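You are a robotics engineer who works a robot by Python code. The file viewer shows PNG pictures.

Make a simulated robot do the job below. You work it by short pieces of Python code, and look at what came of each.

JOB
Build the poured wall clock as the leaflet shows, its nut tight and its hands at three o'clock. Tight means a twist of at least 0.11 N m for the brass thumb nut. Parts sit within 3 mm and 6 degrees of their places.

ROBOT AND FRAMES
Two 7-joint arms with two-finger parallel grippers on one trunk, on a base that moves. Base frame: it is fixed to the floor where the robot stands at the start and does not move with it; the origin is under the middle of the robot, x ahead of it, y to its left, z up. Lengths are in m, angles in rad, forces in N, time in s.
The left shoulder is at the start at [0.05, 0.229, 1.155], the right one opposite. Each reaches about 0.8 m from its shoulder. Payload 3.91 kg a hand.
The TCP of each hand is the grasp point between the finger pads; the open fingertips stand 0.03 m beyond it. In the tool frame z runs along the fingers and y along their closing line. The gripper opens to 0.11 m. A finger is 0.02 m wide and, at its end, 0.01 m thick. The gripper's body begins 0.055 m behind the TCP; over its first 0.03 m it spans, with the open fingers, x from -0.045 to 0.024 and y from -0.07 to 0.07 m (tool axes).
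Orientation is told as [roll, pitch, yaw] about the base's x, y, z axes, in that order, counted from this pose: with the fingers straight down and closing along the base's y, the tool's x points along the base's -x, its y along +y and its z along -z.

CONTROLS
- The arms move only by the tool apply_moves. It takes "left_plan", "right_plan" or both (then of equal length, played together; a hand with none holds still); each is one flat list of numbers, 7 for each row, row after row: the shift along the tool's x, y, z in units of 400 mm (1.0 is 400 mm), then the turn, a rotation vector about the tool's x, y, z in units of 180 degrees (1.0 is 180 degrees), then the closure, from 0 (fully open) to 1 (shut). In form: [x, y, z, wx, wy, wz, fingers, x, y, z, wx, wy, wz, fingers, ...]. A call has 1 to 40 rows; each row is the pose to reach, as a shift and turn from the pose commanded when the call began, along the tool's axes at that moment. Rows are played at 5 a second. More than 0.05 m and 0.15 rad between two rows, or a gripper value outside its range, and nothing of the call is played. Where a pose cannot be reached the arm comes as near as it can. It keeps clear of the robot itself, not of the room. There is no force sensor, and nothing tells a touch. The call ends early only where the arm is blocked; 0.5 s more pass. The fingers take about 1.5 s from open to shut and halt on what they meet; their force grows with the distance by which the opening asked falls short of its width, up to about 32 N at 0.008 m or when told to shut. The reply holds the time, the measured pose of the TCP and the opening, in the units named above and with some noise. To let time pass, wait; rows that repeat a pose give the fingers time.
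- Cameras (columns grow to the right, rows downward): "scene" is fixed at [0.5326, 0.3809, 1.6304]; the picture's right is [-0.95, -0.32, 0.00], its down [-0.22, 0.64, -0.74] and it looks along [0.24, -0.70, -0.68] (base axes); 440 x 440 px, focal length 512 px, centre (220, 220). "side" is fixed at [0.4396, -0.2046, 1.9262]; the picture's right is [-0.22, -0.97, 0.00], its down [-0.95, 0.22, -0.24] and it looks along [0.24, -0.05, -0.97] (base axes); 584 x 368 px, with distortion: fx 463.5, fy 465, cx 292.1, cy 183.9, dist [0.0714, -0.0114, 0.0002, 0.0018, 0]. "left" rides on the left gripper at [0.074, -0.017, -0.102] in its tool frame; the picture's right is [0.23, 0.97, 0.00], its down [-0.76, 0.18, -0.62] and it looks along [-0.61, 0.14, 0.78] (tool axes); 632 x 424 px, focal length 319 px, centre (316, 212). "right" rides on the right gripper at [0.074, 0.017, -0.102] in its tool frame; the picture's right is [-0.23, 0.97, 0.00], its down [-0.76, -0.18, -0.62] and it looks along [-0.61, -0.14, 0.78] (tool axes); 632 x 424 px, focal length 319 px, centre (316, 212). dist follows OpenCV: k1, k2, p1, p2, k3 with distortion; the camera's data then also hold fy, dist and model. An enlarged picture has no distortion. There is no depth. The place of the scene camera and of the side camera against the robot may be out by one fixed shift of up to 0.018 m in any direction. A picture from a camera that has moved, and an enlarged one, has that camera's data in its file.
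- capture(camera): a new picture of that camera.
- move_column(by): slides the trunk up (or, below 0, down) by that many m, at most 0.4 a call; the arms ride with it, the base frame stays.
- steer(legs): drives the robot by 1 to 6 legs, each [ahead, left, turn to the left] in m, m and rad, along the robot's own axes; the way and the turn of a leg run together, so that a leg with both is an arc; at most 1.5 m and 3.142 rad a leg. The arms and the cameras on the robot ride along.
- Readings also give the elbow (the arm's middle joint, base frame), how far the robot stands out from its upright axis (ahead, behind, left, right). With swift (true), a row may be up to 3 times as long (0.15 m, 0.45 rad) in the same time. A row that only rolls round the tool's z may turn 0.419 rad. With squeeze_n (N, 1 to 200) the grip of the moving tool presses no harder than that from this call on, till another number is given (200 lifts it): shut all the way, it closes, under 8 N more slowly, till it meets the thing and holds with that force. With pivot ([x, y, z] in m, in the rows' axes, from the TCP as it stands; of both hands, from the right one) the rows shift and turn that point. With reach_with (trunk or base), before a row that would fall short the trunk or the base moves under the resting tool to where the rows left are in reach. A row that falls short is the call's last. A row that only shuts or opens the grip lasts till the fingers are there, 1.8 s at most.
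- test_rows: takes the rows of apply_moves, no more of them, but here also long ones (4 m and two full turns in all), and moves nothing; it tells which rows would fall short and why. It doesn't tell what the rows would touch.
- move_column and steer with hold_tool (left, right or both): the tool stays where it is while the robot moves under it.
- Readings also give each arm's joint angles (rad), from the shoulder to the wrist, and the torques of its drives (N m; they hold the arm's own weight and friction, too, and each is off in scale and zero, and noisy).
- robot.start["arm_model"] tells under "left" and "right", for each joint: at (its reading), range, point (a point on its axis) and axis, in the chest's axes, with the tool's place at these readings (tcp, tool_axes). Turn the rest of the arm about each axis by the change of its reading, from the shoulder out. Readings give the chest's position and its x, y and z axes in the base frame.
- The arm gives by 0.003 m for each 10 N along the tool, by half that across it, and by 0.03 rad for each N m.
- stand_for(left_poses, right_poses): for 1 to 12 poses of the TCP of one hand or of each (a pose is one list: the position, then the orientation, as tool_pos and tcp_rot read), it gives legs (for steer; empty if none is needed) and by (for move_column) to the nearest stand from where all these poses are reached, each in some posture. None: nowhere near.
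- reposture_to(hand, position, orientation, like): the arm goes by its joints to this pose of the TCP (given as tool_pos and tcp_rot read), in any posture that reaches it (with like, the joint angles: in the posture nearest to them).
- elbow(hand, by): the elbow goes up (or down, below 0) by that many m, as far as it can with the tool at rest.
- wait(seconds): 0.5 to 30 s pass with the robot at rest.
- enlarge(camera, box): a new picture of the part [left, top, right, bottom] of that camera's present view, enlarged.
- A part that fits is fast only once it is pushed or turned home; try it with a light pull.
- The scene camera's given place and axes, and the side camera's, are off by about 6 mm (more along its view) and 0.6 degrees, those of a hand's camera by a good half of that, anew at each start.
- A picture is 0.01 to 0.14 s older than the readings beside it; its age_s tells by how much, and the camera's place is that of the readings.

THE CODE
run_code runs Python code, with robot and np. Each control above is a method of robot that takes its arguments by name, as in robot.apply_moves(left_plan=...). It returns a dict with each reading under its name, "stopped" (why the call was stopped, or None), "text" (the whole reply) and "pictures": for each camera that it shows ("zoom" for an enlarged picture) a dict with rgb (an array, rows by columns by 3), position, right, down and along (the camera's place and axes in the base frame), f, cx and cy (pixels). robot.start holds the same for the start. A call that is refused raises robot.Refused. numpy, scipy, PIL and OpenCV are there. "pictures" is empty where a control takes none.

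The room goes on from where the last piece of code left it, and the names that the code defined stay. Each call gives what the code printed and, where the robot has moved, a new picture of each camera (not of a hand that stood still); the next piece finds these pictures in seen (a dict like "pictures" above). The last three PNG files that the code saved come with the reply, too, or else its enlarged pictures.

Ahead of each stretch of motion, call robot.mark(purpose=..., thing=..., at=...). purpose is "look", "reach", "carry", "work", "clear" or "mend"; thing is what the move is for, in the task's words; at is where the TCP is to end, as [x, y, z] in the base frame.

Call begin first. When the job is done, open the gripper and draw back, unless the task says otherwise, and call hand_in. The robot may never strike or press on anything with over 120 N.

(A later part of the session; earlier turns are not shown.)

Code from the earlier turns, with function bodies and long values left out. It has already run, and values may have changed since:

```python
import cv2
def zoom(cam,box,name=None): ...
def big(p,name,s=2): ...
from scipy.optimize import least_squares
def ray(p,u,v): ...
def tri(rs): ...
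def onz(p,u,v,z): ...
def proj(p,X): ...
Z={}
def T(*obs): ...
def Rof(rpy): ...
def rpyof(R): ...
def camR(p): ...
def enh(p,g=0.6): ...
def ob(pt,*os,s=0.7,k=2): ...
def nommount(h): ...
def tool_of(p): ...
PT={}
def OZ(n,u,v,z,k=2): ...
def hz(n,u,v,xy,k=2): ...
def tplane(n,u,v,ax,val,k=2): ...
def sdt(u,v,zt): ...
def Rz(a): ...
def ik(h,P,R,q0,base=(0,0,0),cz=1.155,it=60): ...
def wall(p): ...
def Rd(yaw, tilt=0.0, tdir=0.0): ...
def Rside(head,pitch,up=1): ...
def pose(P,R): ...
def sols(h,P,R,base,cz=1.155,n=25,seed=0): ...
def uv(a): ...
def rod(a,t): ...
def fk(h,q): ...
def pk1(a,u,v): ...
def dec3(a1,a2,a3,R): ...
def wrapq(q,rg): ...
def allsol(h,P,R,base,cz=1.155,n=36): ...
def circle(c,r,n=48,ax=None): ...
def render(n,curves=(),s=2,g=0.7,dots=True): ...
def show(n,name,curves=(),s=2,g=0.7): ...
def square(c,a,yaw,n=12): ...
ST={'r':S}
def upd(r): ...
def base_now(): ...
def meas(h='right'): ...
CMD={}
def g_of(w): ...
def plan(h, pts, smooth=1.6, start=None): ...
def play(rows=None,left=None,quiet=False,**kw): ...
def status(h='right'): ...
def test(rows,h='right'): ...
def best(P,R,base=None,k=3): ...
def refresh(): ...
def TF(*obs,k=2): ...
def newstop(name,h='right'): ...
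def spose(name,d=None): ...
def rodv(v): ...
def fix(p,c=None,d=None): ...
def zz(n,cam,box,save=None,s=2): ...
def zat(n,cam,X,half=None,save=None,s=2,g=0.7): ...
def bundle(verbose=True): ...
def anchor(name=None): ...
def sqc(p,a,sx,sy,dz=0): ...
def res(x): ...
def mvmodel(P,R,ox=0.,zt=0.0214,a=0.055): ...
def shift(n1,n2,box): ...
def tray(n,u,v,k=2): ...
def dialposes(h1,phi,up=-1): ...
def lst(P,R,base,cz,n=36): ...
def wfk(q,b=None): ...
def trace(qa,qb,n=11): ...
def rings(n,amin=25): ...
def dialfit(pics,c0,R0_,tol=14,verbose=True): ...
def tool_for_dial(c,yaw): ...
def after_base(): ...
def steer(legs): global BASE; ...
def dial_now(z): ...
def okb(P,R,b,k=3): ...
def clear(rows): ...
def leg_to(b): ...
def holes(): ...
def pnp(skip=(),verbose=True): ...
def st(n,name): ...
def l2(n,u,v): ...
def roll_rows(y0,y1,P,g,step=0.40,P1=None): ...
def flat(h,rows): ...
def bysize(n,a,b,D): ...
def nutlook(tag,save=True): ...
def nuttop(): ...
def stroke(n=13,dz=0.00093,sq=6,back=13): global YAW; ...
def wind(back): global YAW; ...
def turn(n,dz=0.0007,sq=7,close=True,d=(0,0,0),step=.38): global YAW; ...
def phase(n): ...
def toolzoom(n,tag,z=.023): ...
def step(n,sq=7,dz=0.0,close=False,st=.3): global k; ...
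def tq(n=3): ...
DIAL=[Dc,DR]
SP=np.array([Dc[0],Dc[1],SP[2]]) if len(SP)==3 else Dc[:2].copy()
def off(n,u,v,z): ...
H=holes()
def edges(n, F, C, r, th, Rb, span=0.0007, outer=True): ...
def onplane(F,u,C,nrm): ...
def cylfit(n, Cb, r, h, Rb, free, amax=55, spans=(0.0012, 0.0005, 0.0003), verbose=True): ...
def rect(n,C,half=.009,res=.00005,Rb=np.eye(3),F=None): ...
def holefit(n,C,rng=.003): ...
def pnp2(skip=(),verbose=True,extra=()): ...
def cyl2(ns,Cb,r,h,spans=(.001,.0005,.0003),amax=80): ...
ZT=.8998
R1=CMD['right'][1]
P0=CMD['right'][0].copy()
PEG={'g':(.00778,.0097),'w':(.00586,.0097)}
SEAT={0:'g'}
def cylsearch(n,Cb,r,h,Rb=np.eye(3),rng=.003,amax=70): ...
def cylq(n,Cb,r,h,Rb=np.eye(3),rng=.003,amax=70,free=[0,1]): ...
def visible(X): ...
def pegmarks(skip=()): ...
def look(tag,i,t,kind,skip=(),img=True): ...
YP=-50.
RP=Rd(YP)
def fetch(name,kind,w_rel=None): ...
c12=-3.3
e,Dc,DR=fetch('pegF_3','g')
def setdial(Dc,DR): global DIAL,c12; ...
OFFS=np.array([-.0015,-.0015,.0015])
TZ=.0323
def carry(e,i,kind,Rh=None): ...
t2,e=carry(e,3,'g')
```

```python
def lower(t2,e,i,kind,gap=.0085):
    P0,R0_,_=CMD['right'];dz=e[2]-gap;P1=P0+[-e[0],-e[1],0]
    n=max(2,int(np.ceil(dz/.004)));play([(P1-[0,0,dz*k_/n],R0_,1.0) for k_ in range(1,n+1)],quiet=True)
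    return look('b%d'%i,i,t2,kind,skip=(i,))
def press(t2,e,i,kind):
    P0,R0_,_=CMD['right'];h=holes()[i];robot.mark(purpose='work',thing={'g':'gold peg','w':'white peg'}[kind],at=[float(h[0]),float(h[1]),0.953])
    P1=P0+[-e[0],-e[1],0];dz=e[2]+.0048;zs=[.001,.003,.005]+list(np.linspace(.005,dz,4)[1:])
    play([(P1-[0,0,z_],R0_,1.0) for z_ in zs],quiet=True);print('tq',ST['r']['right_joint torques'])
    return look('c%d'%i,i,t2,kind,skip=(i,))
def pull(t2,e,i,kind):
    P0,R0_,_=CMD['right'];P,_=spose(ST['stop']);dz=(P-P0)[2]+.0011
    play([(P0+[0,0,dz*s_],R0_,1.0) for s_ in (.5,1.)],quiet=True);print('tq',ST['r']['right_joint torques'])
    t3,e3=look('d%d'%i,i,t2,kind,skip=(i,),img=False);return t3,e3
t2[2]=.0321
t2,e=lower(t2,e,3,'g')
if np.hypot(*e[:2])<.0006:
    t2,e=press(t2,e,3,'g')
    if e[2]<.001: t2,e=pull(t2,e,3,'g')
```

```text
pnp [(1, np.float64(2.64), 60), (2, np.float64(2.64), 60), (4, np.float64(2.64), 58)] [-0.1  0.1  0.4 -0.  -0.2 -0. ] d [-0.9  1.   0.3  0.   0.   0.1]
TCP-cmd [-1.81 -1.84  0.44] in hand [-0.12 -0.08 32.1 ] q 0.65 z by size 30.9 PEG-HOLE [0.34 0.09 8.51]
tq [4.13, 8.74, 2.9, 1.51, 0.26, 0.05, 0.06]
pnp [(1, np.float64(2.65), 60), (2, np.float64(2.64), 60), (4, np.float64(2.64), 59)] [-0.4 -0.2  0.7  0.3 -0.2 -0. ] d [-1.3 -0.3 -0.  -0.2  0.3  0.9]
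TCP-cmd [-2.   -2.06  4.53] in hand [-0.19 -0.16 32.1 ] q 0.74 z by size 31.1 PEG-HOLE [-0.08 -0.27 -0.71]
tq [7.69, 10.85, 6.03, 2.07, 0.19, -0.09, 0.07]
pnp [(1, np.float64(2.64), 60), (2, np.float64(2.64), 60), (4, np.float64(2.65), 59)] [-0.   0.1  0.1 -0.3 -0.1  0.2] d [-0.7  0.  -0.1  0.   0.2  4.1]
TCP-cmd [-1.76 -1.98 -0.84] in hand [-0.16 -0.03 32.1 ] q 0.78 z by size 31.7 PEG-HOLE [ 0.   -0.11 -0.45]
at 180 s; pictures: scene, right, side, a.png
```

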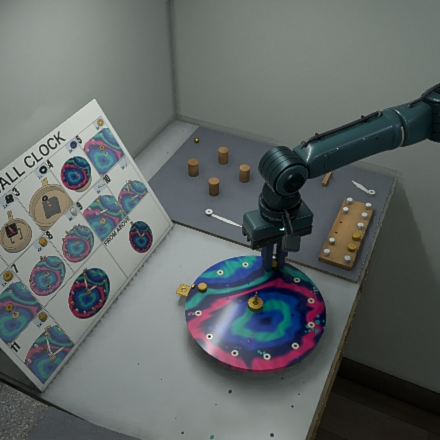

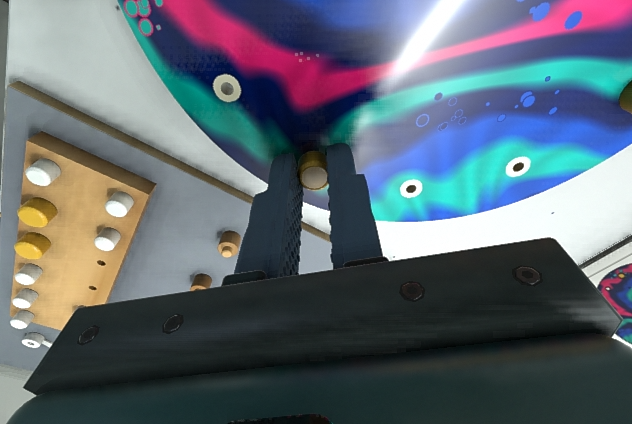

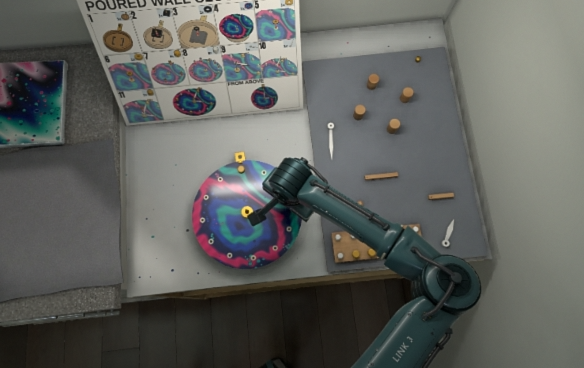

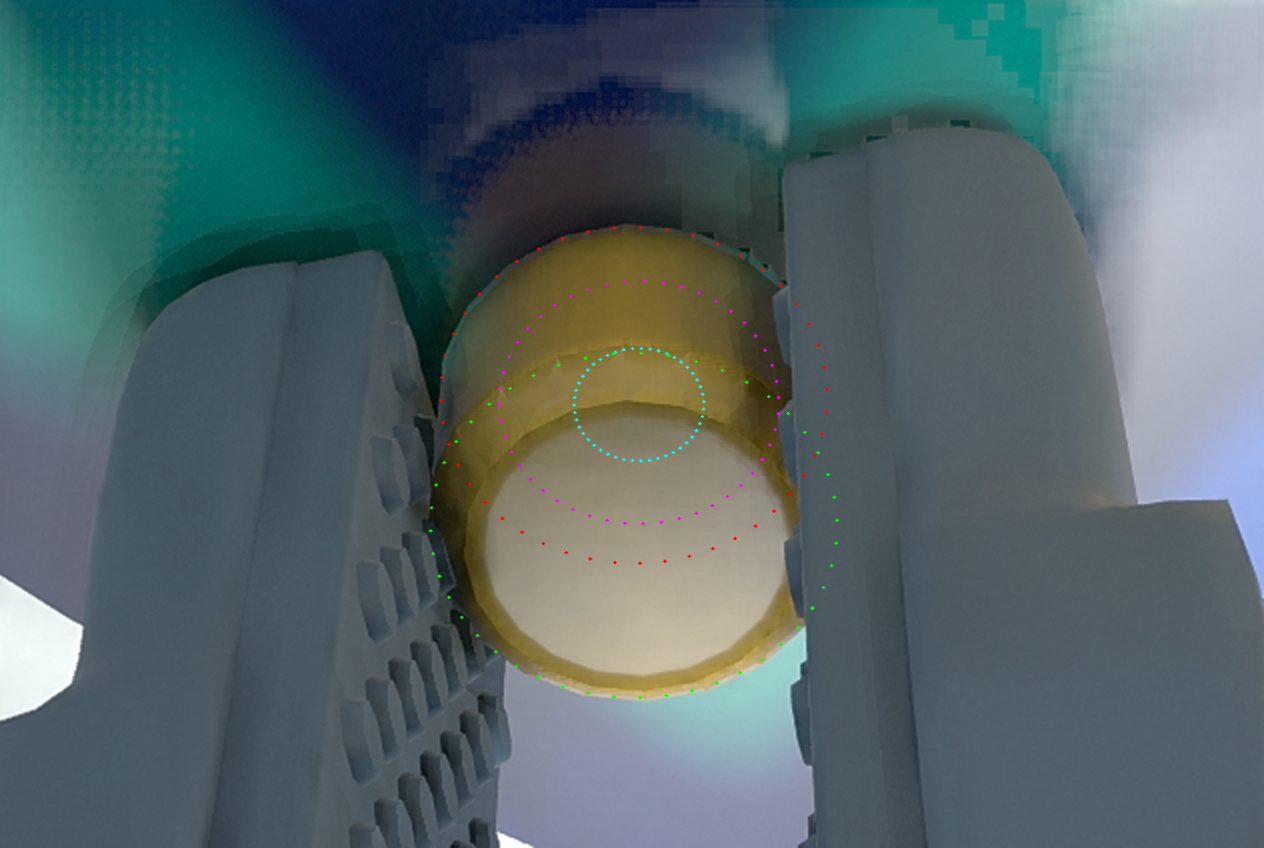

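```python
SEAT[3]='g';TZ=.0319
def checkseats(img='c.png'):
    zat('scD','scene',DIAL[0],half=72);H=holes();cur=[];s=''
    for i,kd in SEAT.items():
        r,hh=PEG[kd];cur+=[circle(H[i]+[0,0,hh],r)]
    show('scD',img,cur)
e,Dc,DR=fetch('pegN_1','g');setdial(Dc,DR);checkseats('b.png')
if np.hypot(*e)<.004: t2,e=carry(e,6,'g')
```

```text
t 182.8 P [ 0.5081 -0.3596  0.9527] err mm [-2.5 -0.8  0.7] rot err [-0.004 -0.003 -0.001] w 0.0263 
  q [0.326, 2.007, -1.115, 2.11, 1.595, -0.73, 1.492] elbow [ 0.3337 -0.4575  1.3669] wall 0.189 cz 1.2554 
  tq [1.29, 11.4, 2.41, 0.18, 0.09, 0.08, 0.09]
peg - TCP [2.07 1.13] peg - PT [0.36 0.33] q 0.65 2.4 TCP-cmd [-1.7 -0.8  0.6]
dial [ 0.6461 -0.1471  0.9211] normal [0.0016 0.0007 1.    ] yaw -3.28 n {'sdD': 7, 'scD': 6} rms 0.24
off mm [-0.11  0.18]
grip 0.0146 z 0.9332
t 187.4 P [ 0.5488 -0.1416  0.971 ] err mm [-1.2 -1.6  0.8] rot err [-0.004 -0.003 -0.001] w 0.0146 
  q [0.428, 1.168, -0.606, 2.173, 1.187, -1.665, 2.063] elbow [ 0.4234 -0.4096  1.1429] wall 0.247 cz 1.2554 
  tq [5.84, 7.11, 3.92, 2.16, 0.05, 0.04, 0.09]
pnp [(6, np.float64(2.64), 52), (7, np.float64(2.64), 60), (8, np.float64(2.65), 60), (9, np.float64(2.65), 60), (11, np.float64(2.66), 58)] [-0.3  0.2 -0.   0.1  0.4 -0.   0.2  0.  -0.5 -0.5] d [-0.3 -0.5 -0.   0.2  4.7 -2.2]
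TCP-cmd [-0.4  -2.28  0.9 ] in hand [ 0.59  0.1  31.9 ] q 0.99 z by size 31.9 PEG-HOLE [ 0.73 -0.38 18.4 ]
at 187 s; pictures: scene, right, side, b.png, a.png
```

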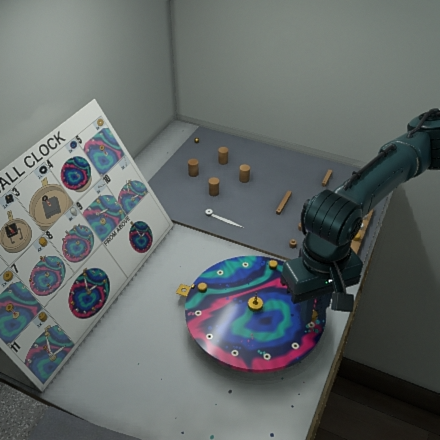

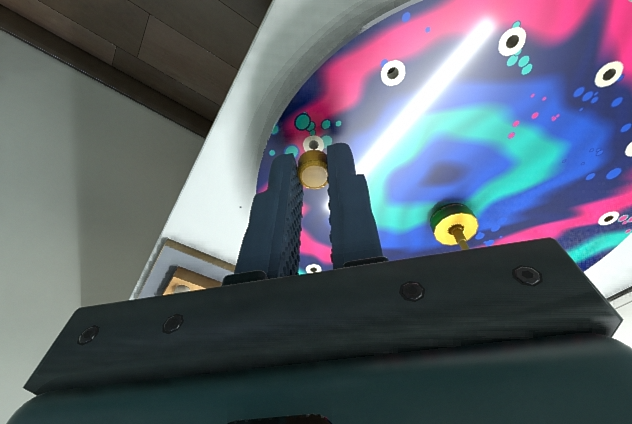

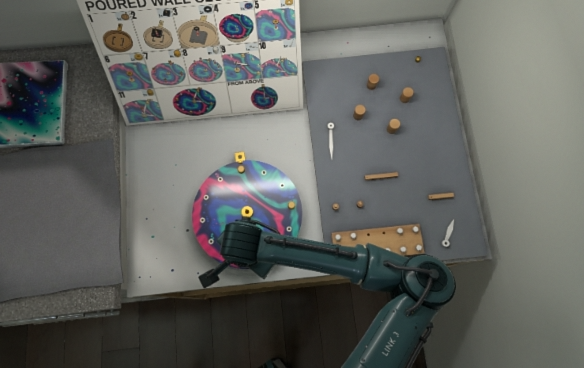

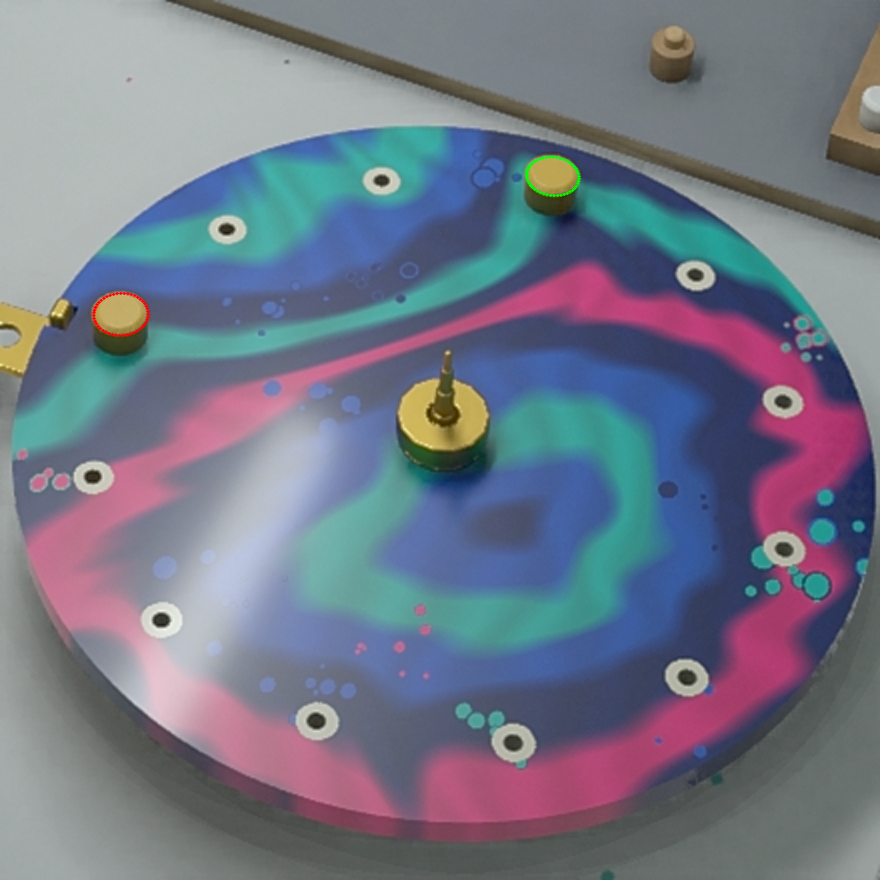

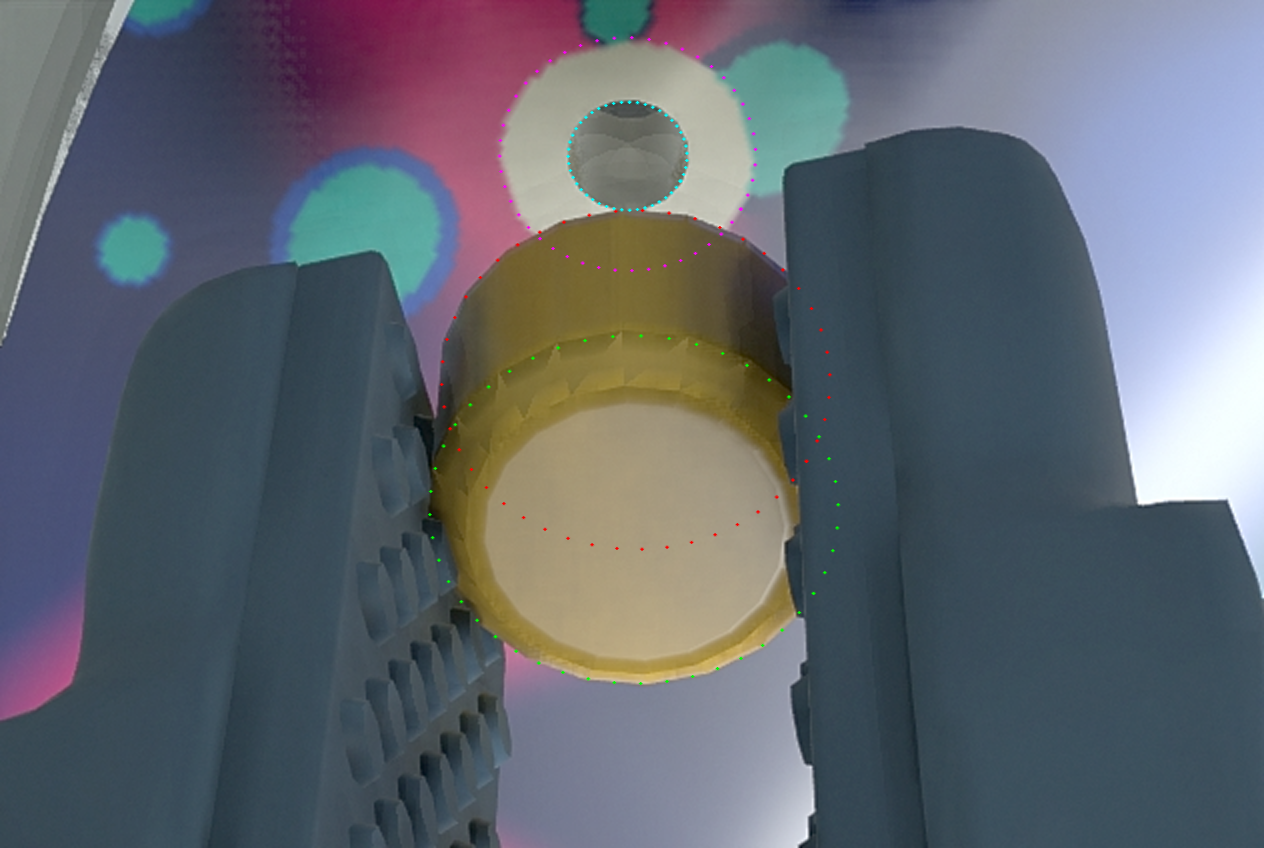

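```python
def setz(t2,e,z):
    # move the estimate along the camera's ray to the depth z
    P,R=spose(ST['stop']);c=np.array([.074,.017,-.102]);t3=c+(t2-c)*(z-c[2])/(t2[2]-c[2]);return t3,e+R@(t3-t2)
def seat(t2,e,i,kind):
    t2,e=lower(t2,e,i,kind)
    if np.hypot(*e[:2])>.0007: print('NOT CENTRED');return t2,e,False
    t2,e=press(t2,e,i,kind)
    if e[2]>.0011: print('NOT HOME');return t2,e,False
    t2,e2=pull(t2,e,i,kind);ok=e2[2]-e[2]<.0006
    if ok: SEAT[i]=kind
    print('fast' if ok else 'CAME UP');return t2,e2,ok
t2,e=setz(t2,e,.0323)
t2,e,ok=seat(t2,e,6,'g')
```

```text
pnp [(7, np.float64(2.63), 60), (8, np.float64(2.64), 60), (9, np.float64(2.64), 48)] [-0.4  0.3  1.3 -0.2 -0.6 -0. ] d [-1.2 -0.7 -0.  -0.1  0.5 -1.1]
TCP-cmd [-0.45 -2.06 -0.06] in hand [ 0.38  0.03 32.3 ] q 0.78 z by size 31.8 PEG-HOLE [0.1  0.18 7.54]
tq [2.32, 6.05, 1.01, 1.74, 0.46, 0.08, 0.05]
pnp [(7, np.float64(2.62), 60), (8, np.float64(2.63), 60)] [-0.3  0.1  0.3 -0. ] d [ 0.8 -0.1  0.9  0.2 -0.2  0.2]
TCP-cmd [-0.53 -1.94  4.56] in hand [ 0.34  0.03 32.3 ] q 0.96 z by size 32.3 PEG-HOLE [ 0.07  0.14 -0.19]
tq [5.82, 7.68, 3.68, 3.23, 0.53, -0.21, 0.05]
pnp [(7, np.float64(2.63), 60), (8, np.float64(2.63), 60)] [-0.3 -0.3  0.3  0.3] d [ 1.   0.2  0.5  0.3 -0.2 -2.8]
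TCP-cmd [-0.45 -1.88 -0.79] in hand [ 0.35  0.03 32.3 ] q 0.96 z by size 32.2 PEG-HOLE [-0.    0.17  0.13]
fast
at 190 s; pictures: scene, right, side, a.png
```

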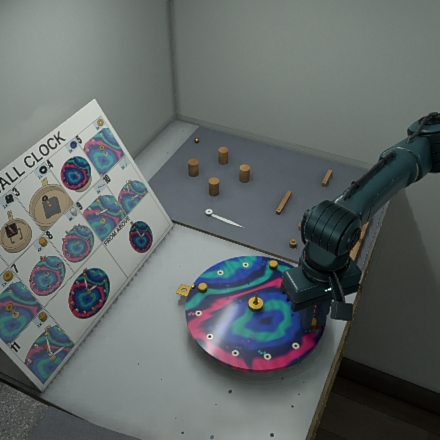

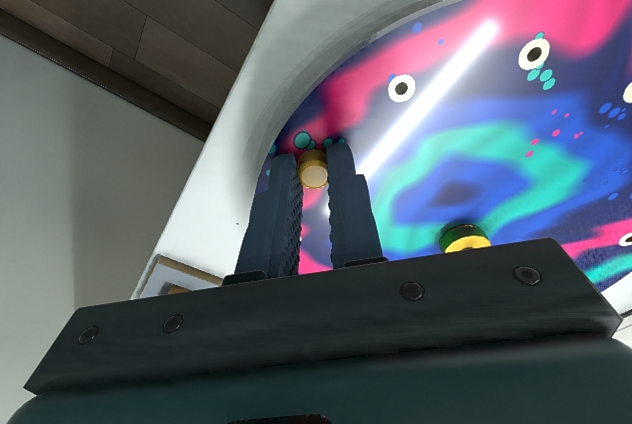

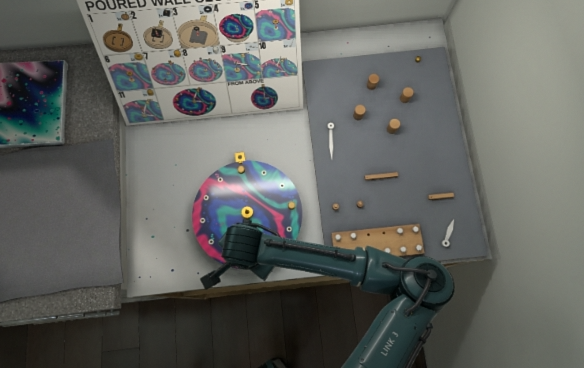

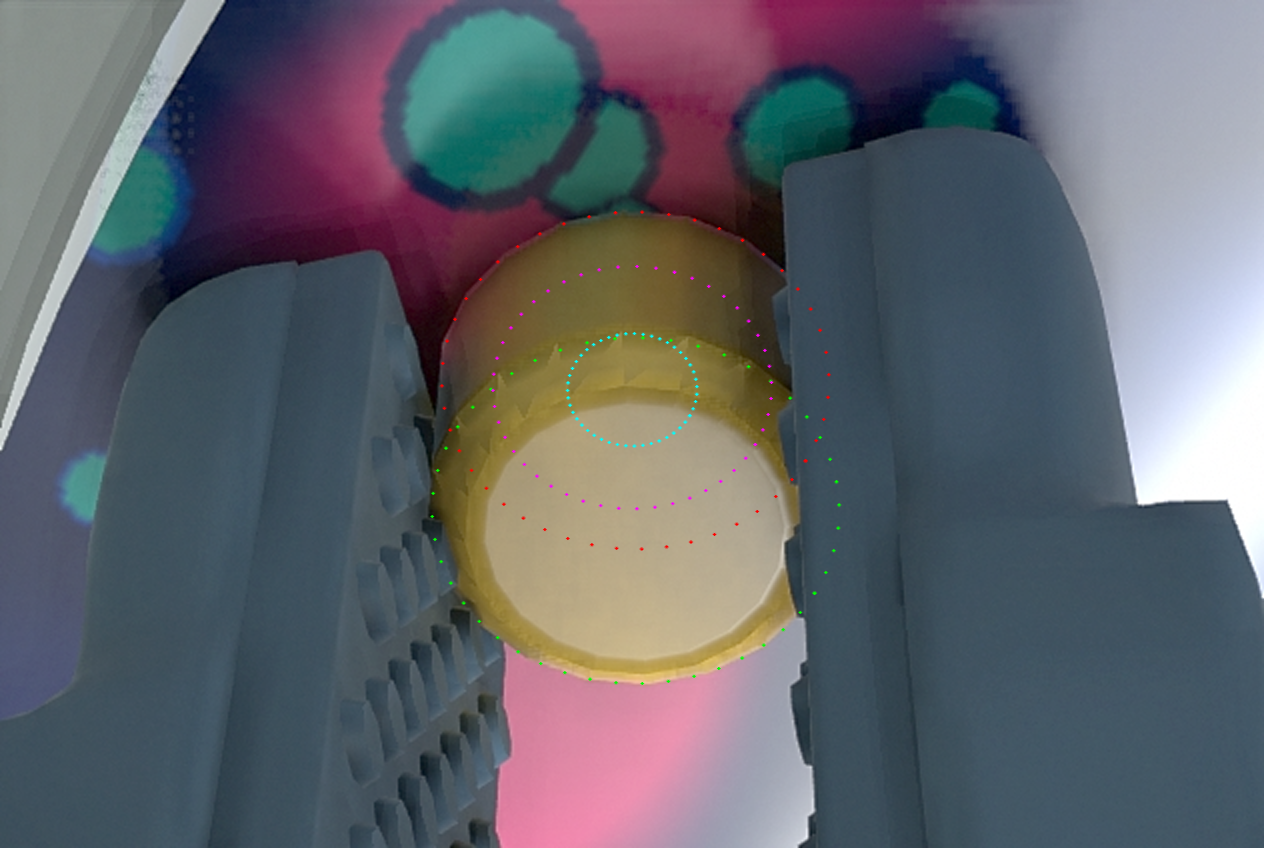

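```python
def pull(t2,e,i,kind):
    P0,R0_,_=CMD['right'];P,_=spose(ST['stop']);dz=(P-P0)[2]+.0019
    play([(P0+[0,0,dz*s_],R0_,1.0) for s_ in (.5,1.)],quiet=True);print('tq',ST['r']['right_joint torques'])
    t3,e3=look('d%d'%i,i,t2,kind,skip=(i,),img=False);return t3,e3
TZ=.0321
e,Dc,DR=fetch('pegN_2','g');setdial(Dc,DR);checkseats('b.png')
if np.hypot(*e)<.004: t2,e=carry(e,9,'g')
```

```text
t 193.6 P [ 0.5056 -0.3941  0.9516] err mm [-1.7 -1.5 -0.4] rot err [-0.005 -0.002 -0.   ] w 0.0262 
  q [0.312, 2.054, -1.182, 2.046, 1.714, -0.656, 1.318] elbow [ 0.3295 -0.4555  1.3762] wall 0.19 cz 1.2544 
  tq [0.7, 11.45, 2.47, -0.4, 0.06, 0.01, 0.1]
peg - TCP [2.07 1.36] peg - PT [ 0.75 -0.88] q 0.69 2.3 TCP-cmd [-1.3 -2.2  0.2]
dial [ 0.6454 -0.147   0.9212] normal [0.0006 0.0005 1.    ] yaw -3.14 n {'sdD': 7, 'scD': 6} rms 0.28
off mm [-0.69  0.03]
grip 0.0142 z 0.9307
t 198.9 P [ 0.6507 -0.0486  0.9716] err mm [-1.5 -0.7  1.2] rot err [-0.005 -0.002 -0.   ] w 0.0142 
  q [0.88, 0.801, -0.902, 1.689, 1.119, -1.744, 1.967] elbow [ 0.4996 -0.3052  1.118 ] wall 0.36 cz 1.2535 
  tq [10.92, 4.02, 4.45, 3.0, 0.07, 0.03, 0.11]
pnp [(5, np.float64(2.63), 55), (7, np.float64(2.64), 60), (8, np.float64(2.65), 60), (9, np.float64(2.65), 49), (10, np.float64(2.65), 60), (106, 0.65, 3.6)] [-0.1 -1.  -0.2  0.2  0.5  0.3  0.4  0.2 -0.5 -1.2 -0.3  0.6] d [-1.2 -0.5 -0.5  0.2  1.2 -1.8]
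TCP-cmd [-2.01 -1.67  0.17] in hand [-0.23 -0.14 32.1 ] q 0.54 z by size 31.0 PEG-HOLE [-0.42 -0.59 17.67]
at 199 s; pictures: scene, right, side, b.png, a.png
```

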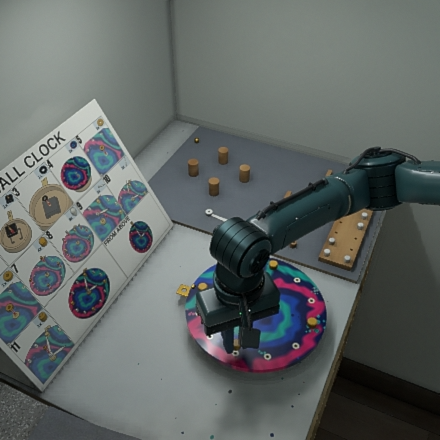

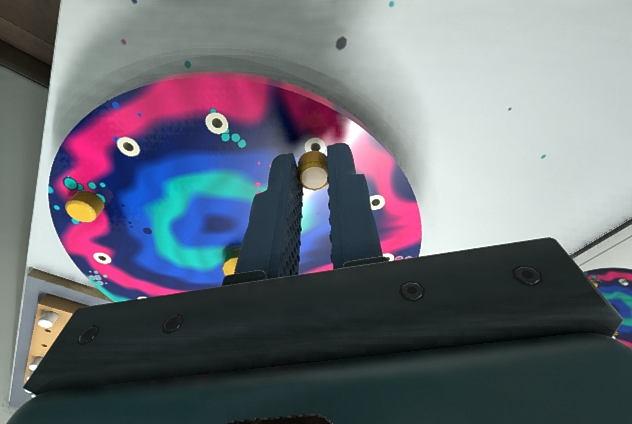

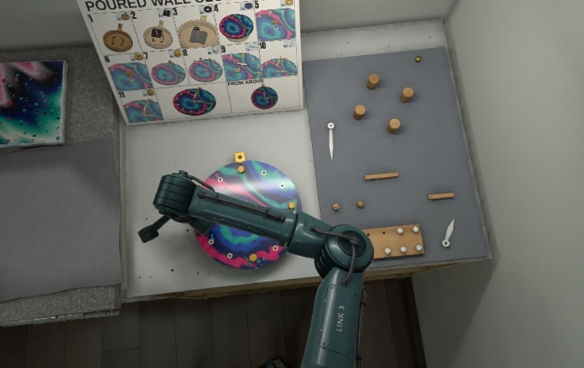

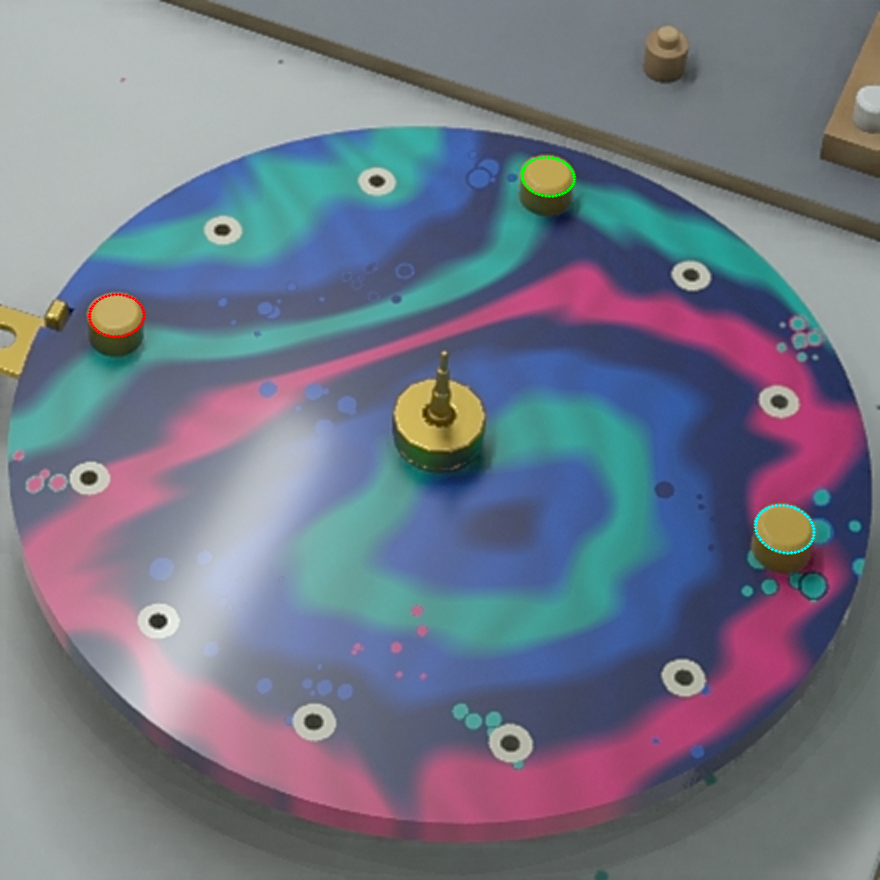

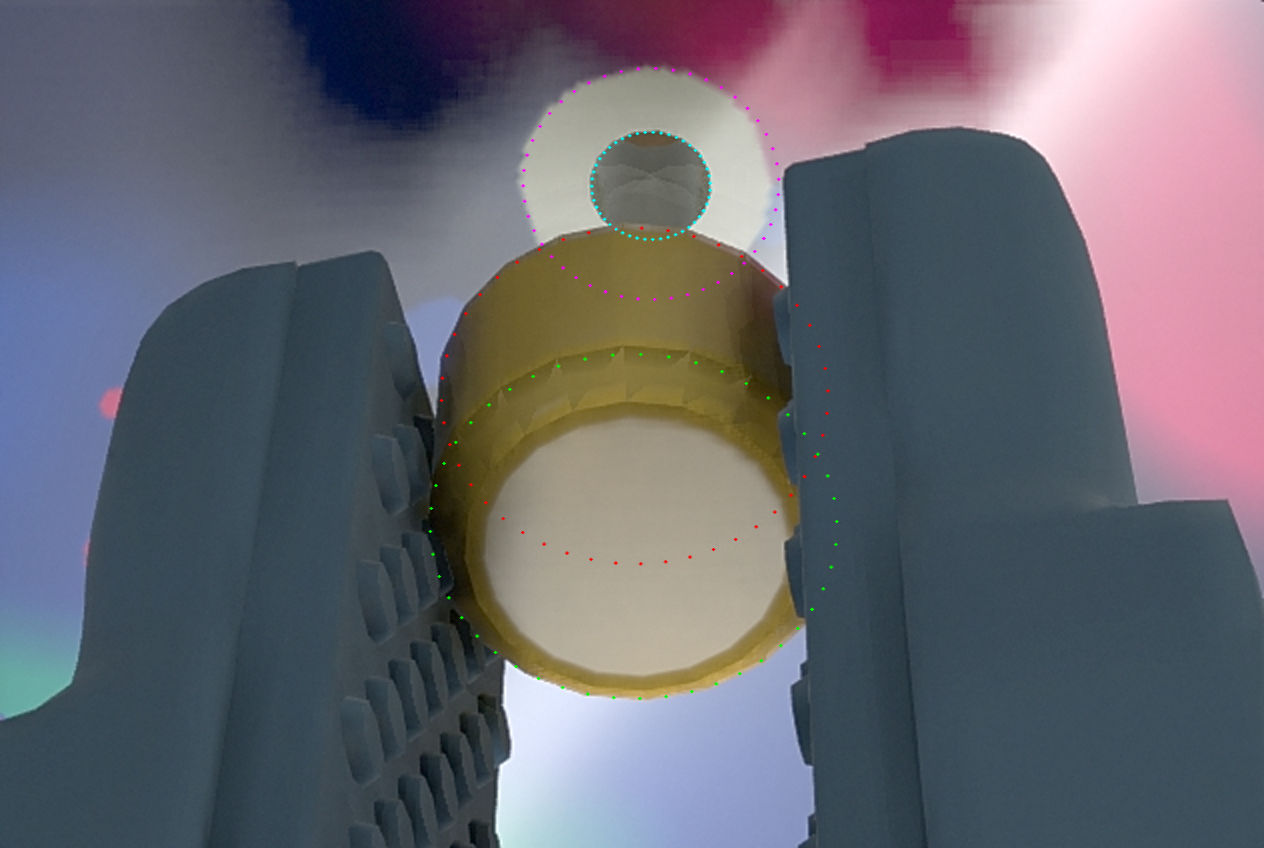

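```python
t2,e=setz(t2,e,.0314)
t2,e,ok=seat(t2,e,9,'g')
```

```text
pnp [(5, np.float64(2.63), 55), (7, np.float64(2.64), 60), (8, np.float64(2.64), 60), (10, np.float64(2.64), 52), (106, 0.63, 3.6)] [-0.3 -0.7 -0.2  0.2  0.5  0.2 -0.1 -0.7 -0.1  0.7] d [-1.4 -0.1 -0.1 -0.1  1.2  0. ]
TCP-cmd [-1.33 -2.17  1.38] in hand [ 0.28 -0.04 31.4 ] q 0.87 z by size 30.9 PEG-HOLE [ 0.57 -0.39  9.72]
tq [7.06, 3.29, 1.88, 1.86, 0.26, 0.06, 0.08]
pnp [(5, np.float64(2.61), 57), (7, np.float64(2.62), 60), (8, np.float64(2.63), 60), (10, np.float64(2.64), 44)] [-0.  -0.9 -0.9  0.5  0.3  0.7  0.5 -0.7] d [-1.5 -0.1  0.6  0.6  0.9  2.3]
TCP-cmd [-1.67 -2.19  6.03] in hand [ 0.24 -0.04 31.4 ] q 0.94 z by size 31.2 PEG-HOLE [-0.1   0.06 -0.16]
tq [12.94, 4.65, 5.52, 3.2, 0.2, -0.11, 0.06]
pnp [(5, np.float64(2.62), 55), (7, np.float64(2.65), 60), (8, np.float64(2.66), 60), (10, np.float64(2.65), 48), (106, 0.64, 3.5)] [-0.6  0.2  0.6 -0.   0.8 -0.1 -0.8 -0.7 -0.3  0.5] d [-0.4 -0.3 -1.4 -6.4  2.6 -5.1]
TCP-cmd [-1.38 -1.78 -1.55] in hand [ 0.25 -0.04 31.4 ] q 0.97 z by size 31.2 PEG-HOLE [-0.08  0.21  0.19]
fast
at 202 s; pictures: scene, right, side, a.png
```

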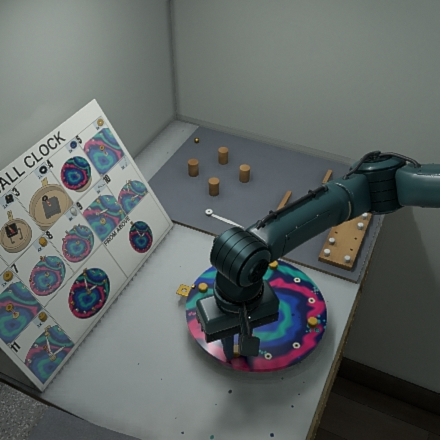

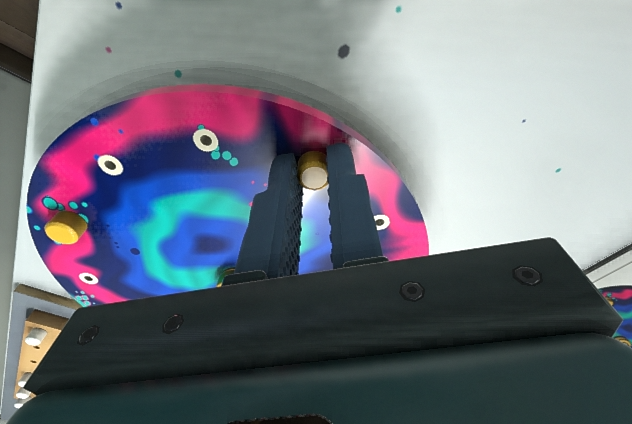

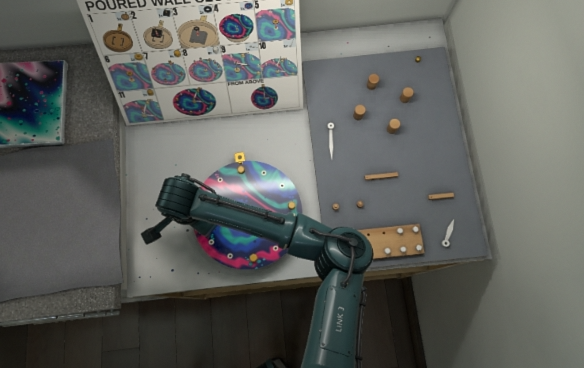

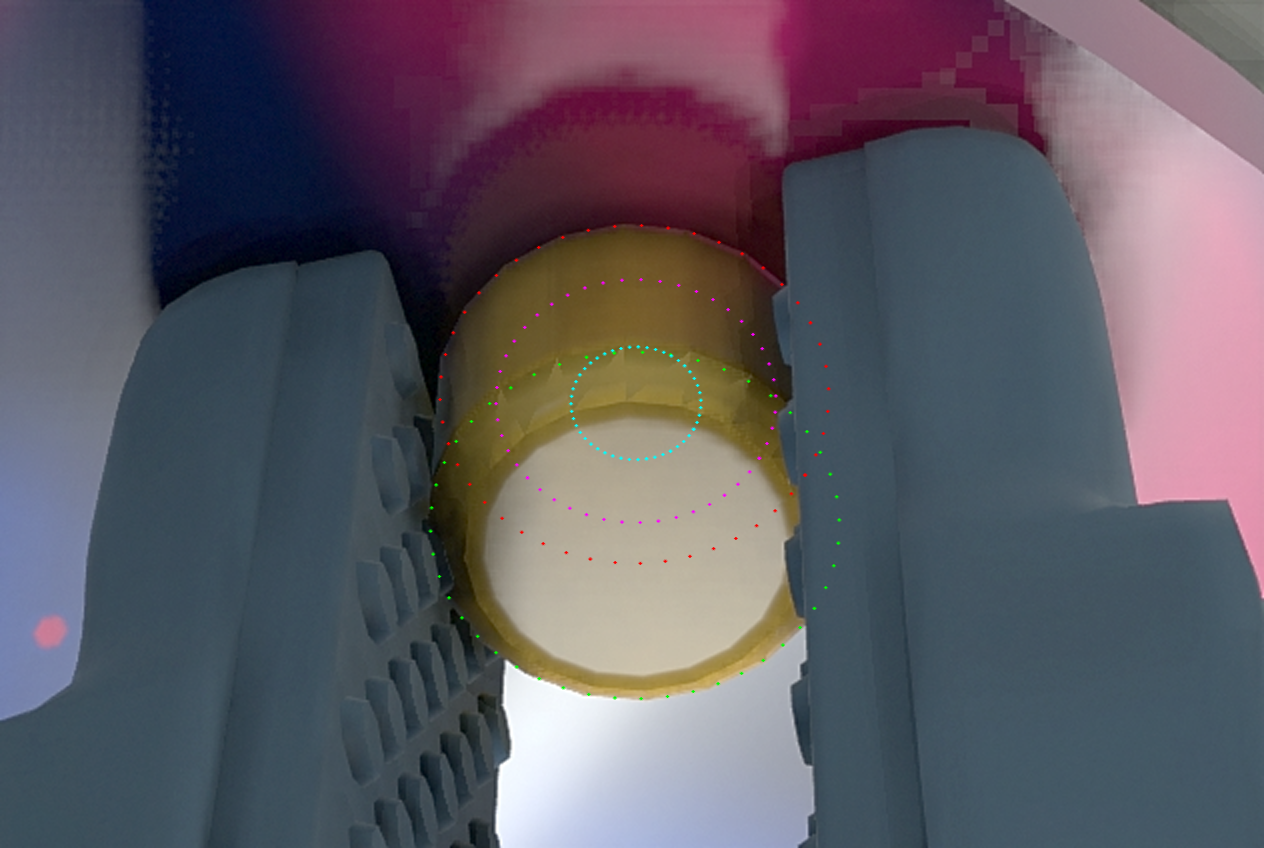

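```python
def fetch(name,kind,w_rel=None):
    P0,R0_,_=CMD['right'];p=PT[name]-np.array([OFFS[0],OFFS[1],0])*.9;wo={'g':.026,'w':.023}[kind];w_rel=w_rel or wo
    robot.mark(purpose='clear',thing='peg',at=[float(P0[0]),float(P0[1]),0.974])
    rows=[(P0-[0,0,.0018],R0_,g_of(w_rel))];play(rows,quiet=True)
    d=np.array([p[0],p[1],0])-[P0[0],P0[1],0];u_=d/np.linalg.norm(d);tt=np.clip((SP[:2]-P0[:2])@u_[:2],0,np.linalg.norm(d));near=np.linalg.norm(P0[:2]+tt*u_[:2]-SP[:2])<.05
    zc=1.01 if near else .988;a=np.array([P0[0],P0[1],zc])+u_*.025;b=np.array([p[0],p[1],.985])-u_*.02
    pts=[([P0[0],P0[1],.974],R0_,None,.014),(a,R0_,None,.03)]
    if near: pts+=[(np.array([P0[0],P0[1],zc])+u_*(tt+.04),None,None,.042)]
    pts+=[(b,RP,wo,.042),([p[0],p[1],.952],RP,None,.018)]
    r2=plan('right',pts,smooth=1.8);p=PT[name]
    robot.mark(purpose='reach',thing={'g':'gold peg','w':'white peg'}[kind],at=[float(p[0]),float(p[1]),0.931])
    play(r2)
    newstop('f_'+name);P,R=spose(ST['stop']);zat('rp','right',p,half=70);r,hh=PEG[kind]
    C,q,sc=cylq('rp',np.array([p[0],p[1],ZT]),r,hh,rng=.004);show('rp','c.png',[circle(C,r),circle(C+[0,0,hh],r)])
    e=(C-P)[:2];print('peg - TCP',np.round(e*1e3,2),'peg - PT',np.round((C-p)[:2]*1e3,2),'q',round(q,2),round(sc,1),'TCP-cmd',np.round((P-CMD['right'][0])*1e3,1))
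    fetch.q=q;fetch.dz=(P-CMD['right'][0])[2]
    Dc,DR=dial_now(.9208);return e,Dc,DR
OFFS=np.array([-.0015,-.0017,.0008]);TZ=.0316
e,Dc,DR=fetch('pegF_0','w',w_rel=.026);setdial(Dc,DR);checkseats('b.png')
if np.hypot(*e)<.003 and fetch.q>.5: t2,e=carry(e,10,'w')
```

```text
t 205.8 P [ 0.5536 -0.3289  0.9528] err mm [-2.2 -1.1  0.8] rot err [-0.003 -0.005 -0.001] w 0.0238 
  q [0.436, 1.829, -1.023, 2.023, 1.538, -0.956, 1.559] elbow [ 0.3499 -0.4688  1.3176] wall 0.18 cz 1.2548 
  tq [2.72, 11.07, 3.75, 0.28, 0.09, 0.04, 0.08]
peg - TCP [0.68 0.04] peg - PT [-0.12  0.29] q 0.97 3.3 TCP-cmd [-2.1 -1.3 -0.2]
dial [ 0.6452 -0.147   0.9211] normal [0.0008 0.0009 1.    ] yaw -3.08 n {'sdD': 6, 'scD': 6} rms 0.26
off mm [-0.17  0.04]
grip 0.0105 z 0.9326
t 210.7 P [ 0.6982 -0.0661  0.9692] err mm [-1.8 -2.7  1.6] rot err [-0.003 -0.005 -0.001] w 0.0105 
  q [0.908, 0.757, -0.853, 1.489, 1.079, -1.733, 1.794] elbow [ 0.5035 -0.2904  1.1196] wall 0.375 cz 1.2541 
  tq [11.68, 4.04, 4.17, 2.67, 0.05, 0.07, 0.02]
pnp [(4, np.float64(2.61), 56), (5, np.float64(2.62), 59), (7, np.float64(2.62), 60), (8, np.float64(2.63), 60), (10, np.float64(2.64), 55), (109, 0.91, 3.5)] [ 0.2 -0.4 -0.4  0.1 -0.5  0.2  0.5  0.   0.5 -0.9 -0.2  0.7] d [-0.3  0.4  0.6  0.2  1.5 -1.1]
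TCP-cmd [-1.81 -2.64  1.21] in hand [ 0.95  0.13 31.6 ] q 0.66 z by size 32.8 PEG-HOLE [-0.72 -0.21 16.41]
at 211 s; pictures: scene, right, side, c.png, b.png, a.png
```

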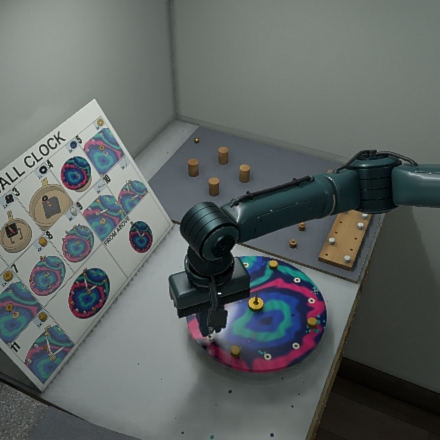

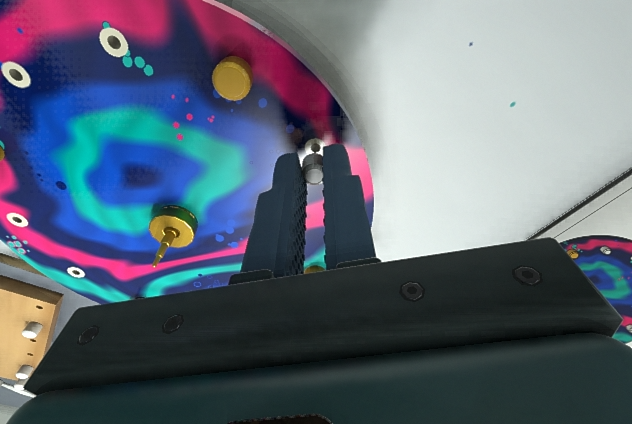

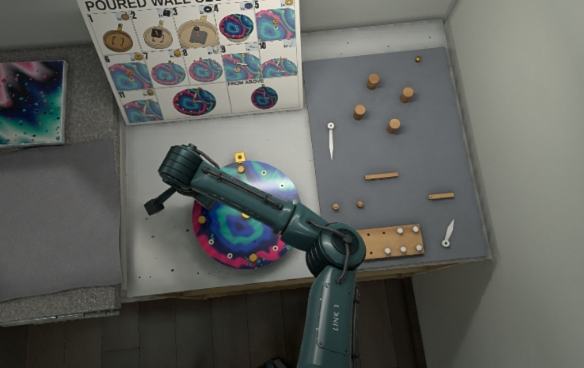

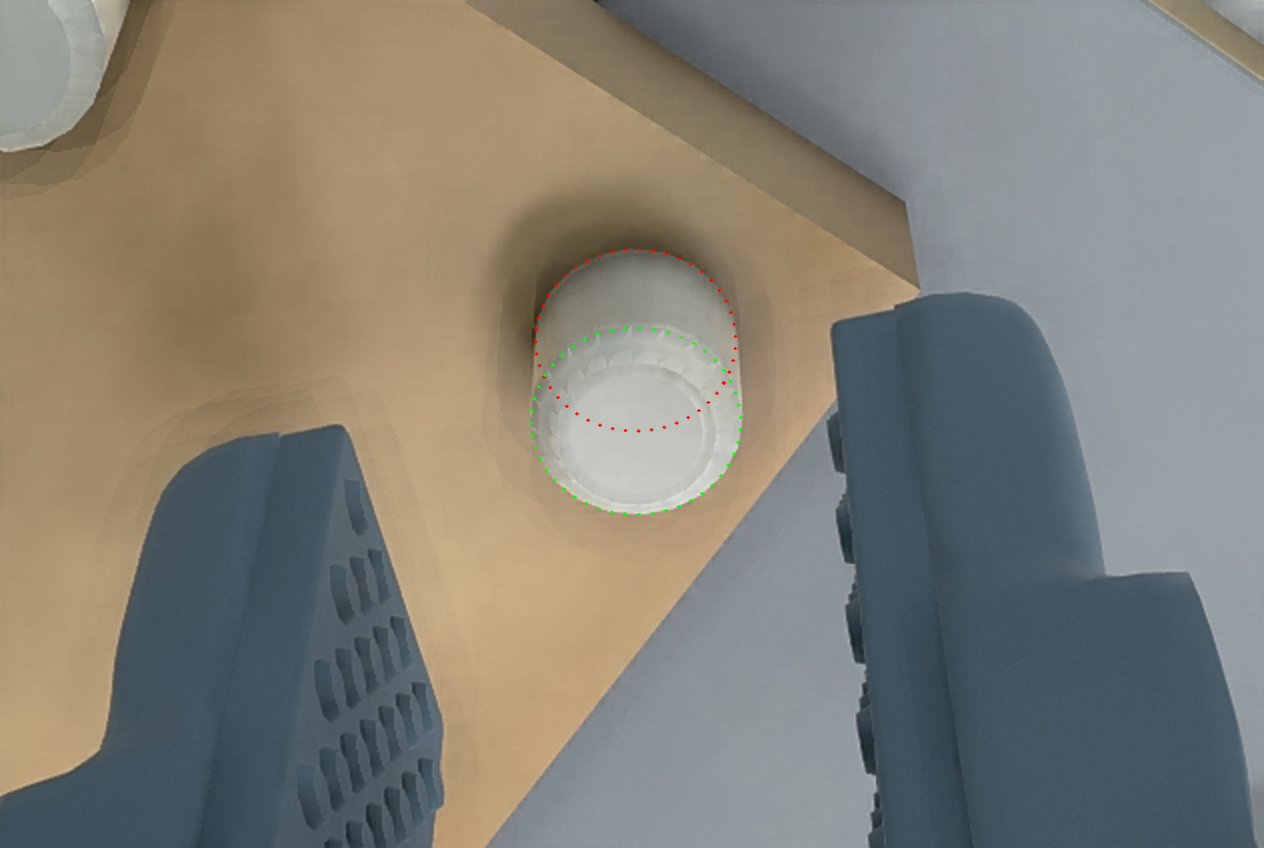

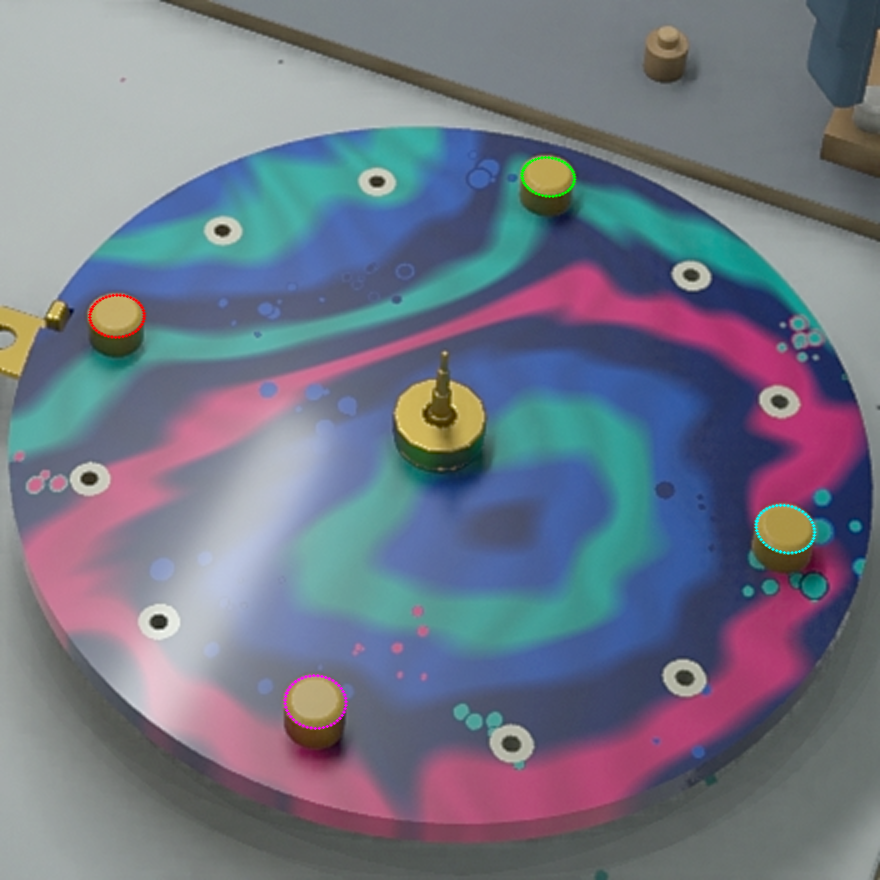

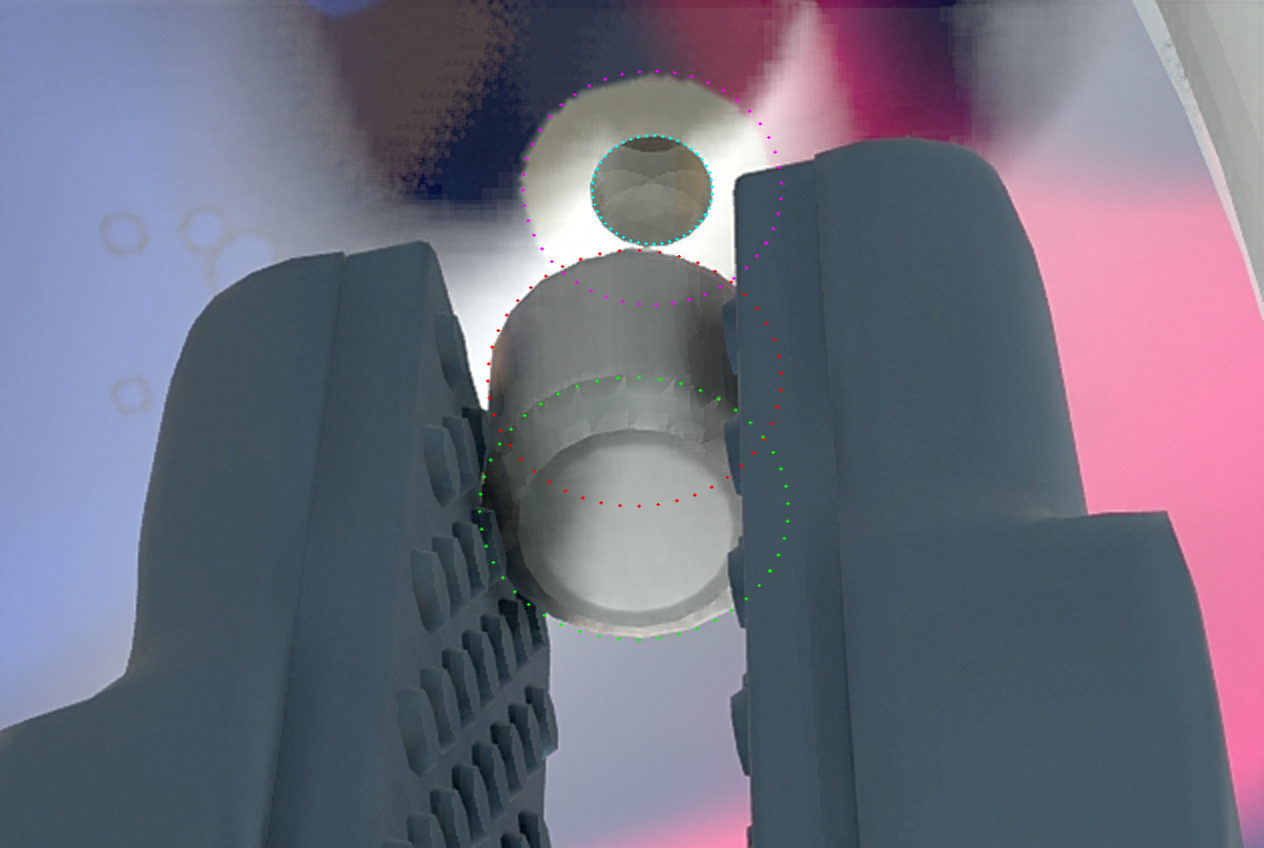

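```python
t2,e=setz(t2,e,.0323)
t2,e,ok=seat(t2,e,10,'w')
```

```text
pnp [(4, np.float64(2.64), 57), (8, np.float64(2.65), 60), (109, 0.72, 3.4)] [ 0.3 -0.3 -0.3 -0.1  0.1  0.2] d [-1.9 -0.  -0.2  1.  -0.1  1.6]
TCP-cmd [-2.21 -2.29  1.34] in hand [ 0.58  0.11 32.3 ] q 0.76 z by size 32.6 PEG-HOLE [-0.3   0.4   8.63]
tq [9.11, 2.89, 2.05, 1.63, -0.09, 0.62, 0.05]
pnp [(4, np.float64(2.65), 54), (8, np.float64(2.66), 60)] [ 0.2 -0.3 -0.2  0.1] d [-2.2 -0.7 -1.   1.2 -0.3  2.9]
TCP-cmd [-2.55 -1.93  6.73] in hand [ 0.49  0.08 32.3 ] q 0.69 z by size 33.4 PEG-HOLE [-0.29  0.3   0.59]
tq [14.31, 4.69, 5.36, 3.64, 0.19, 0.02, 0.06]
pnp [(4, np.float64(2.59), 54), (8, np.float64(2.64), 60), (109, 0.64, 3.3)] [-0.4  0.4  0.2  0.7 -0.  -1.1] d [-1.9 -0.1  0.4 -5.1  0.5  0.9]
TCP-cmd [-2.21 -1.47 -0.85] in hand [ 0.51  0.08 32.3 ] q 0.69 z by size 33.2 PEG-HOLE [-0.05  0.57  1.64]
CAME UP
at 214 s; pictures: scene, right, side, a.png
```

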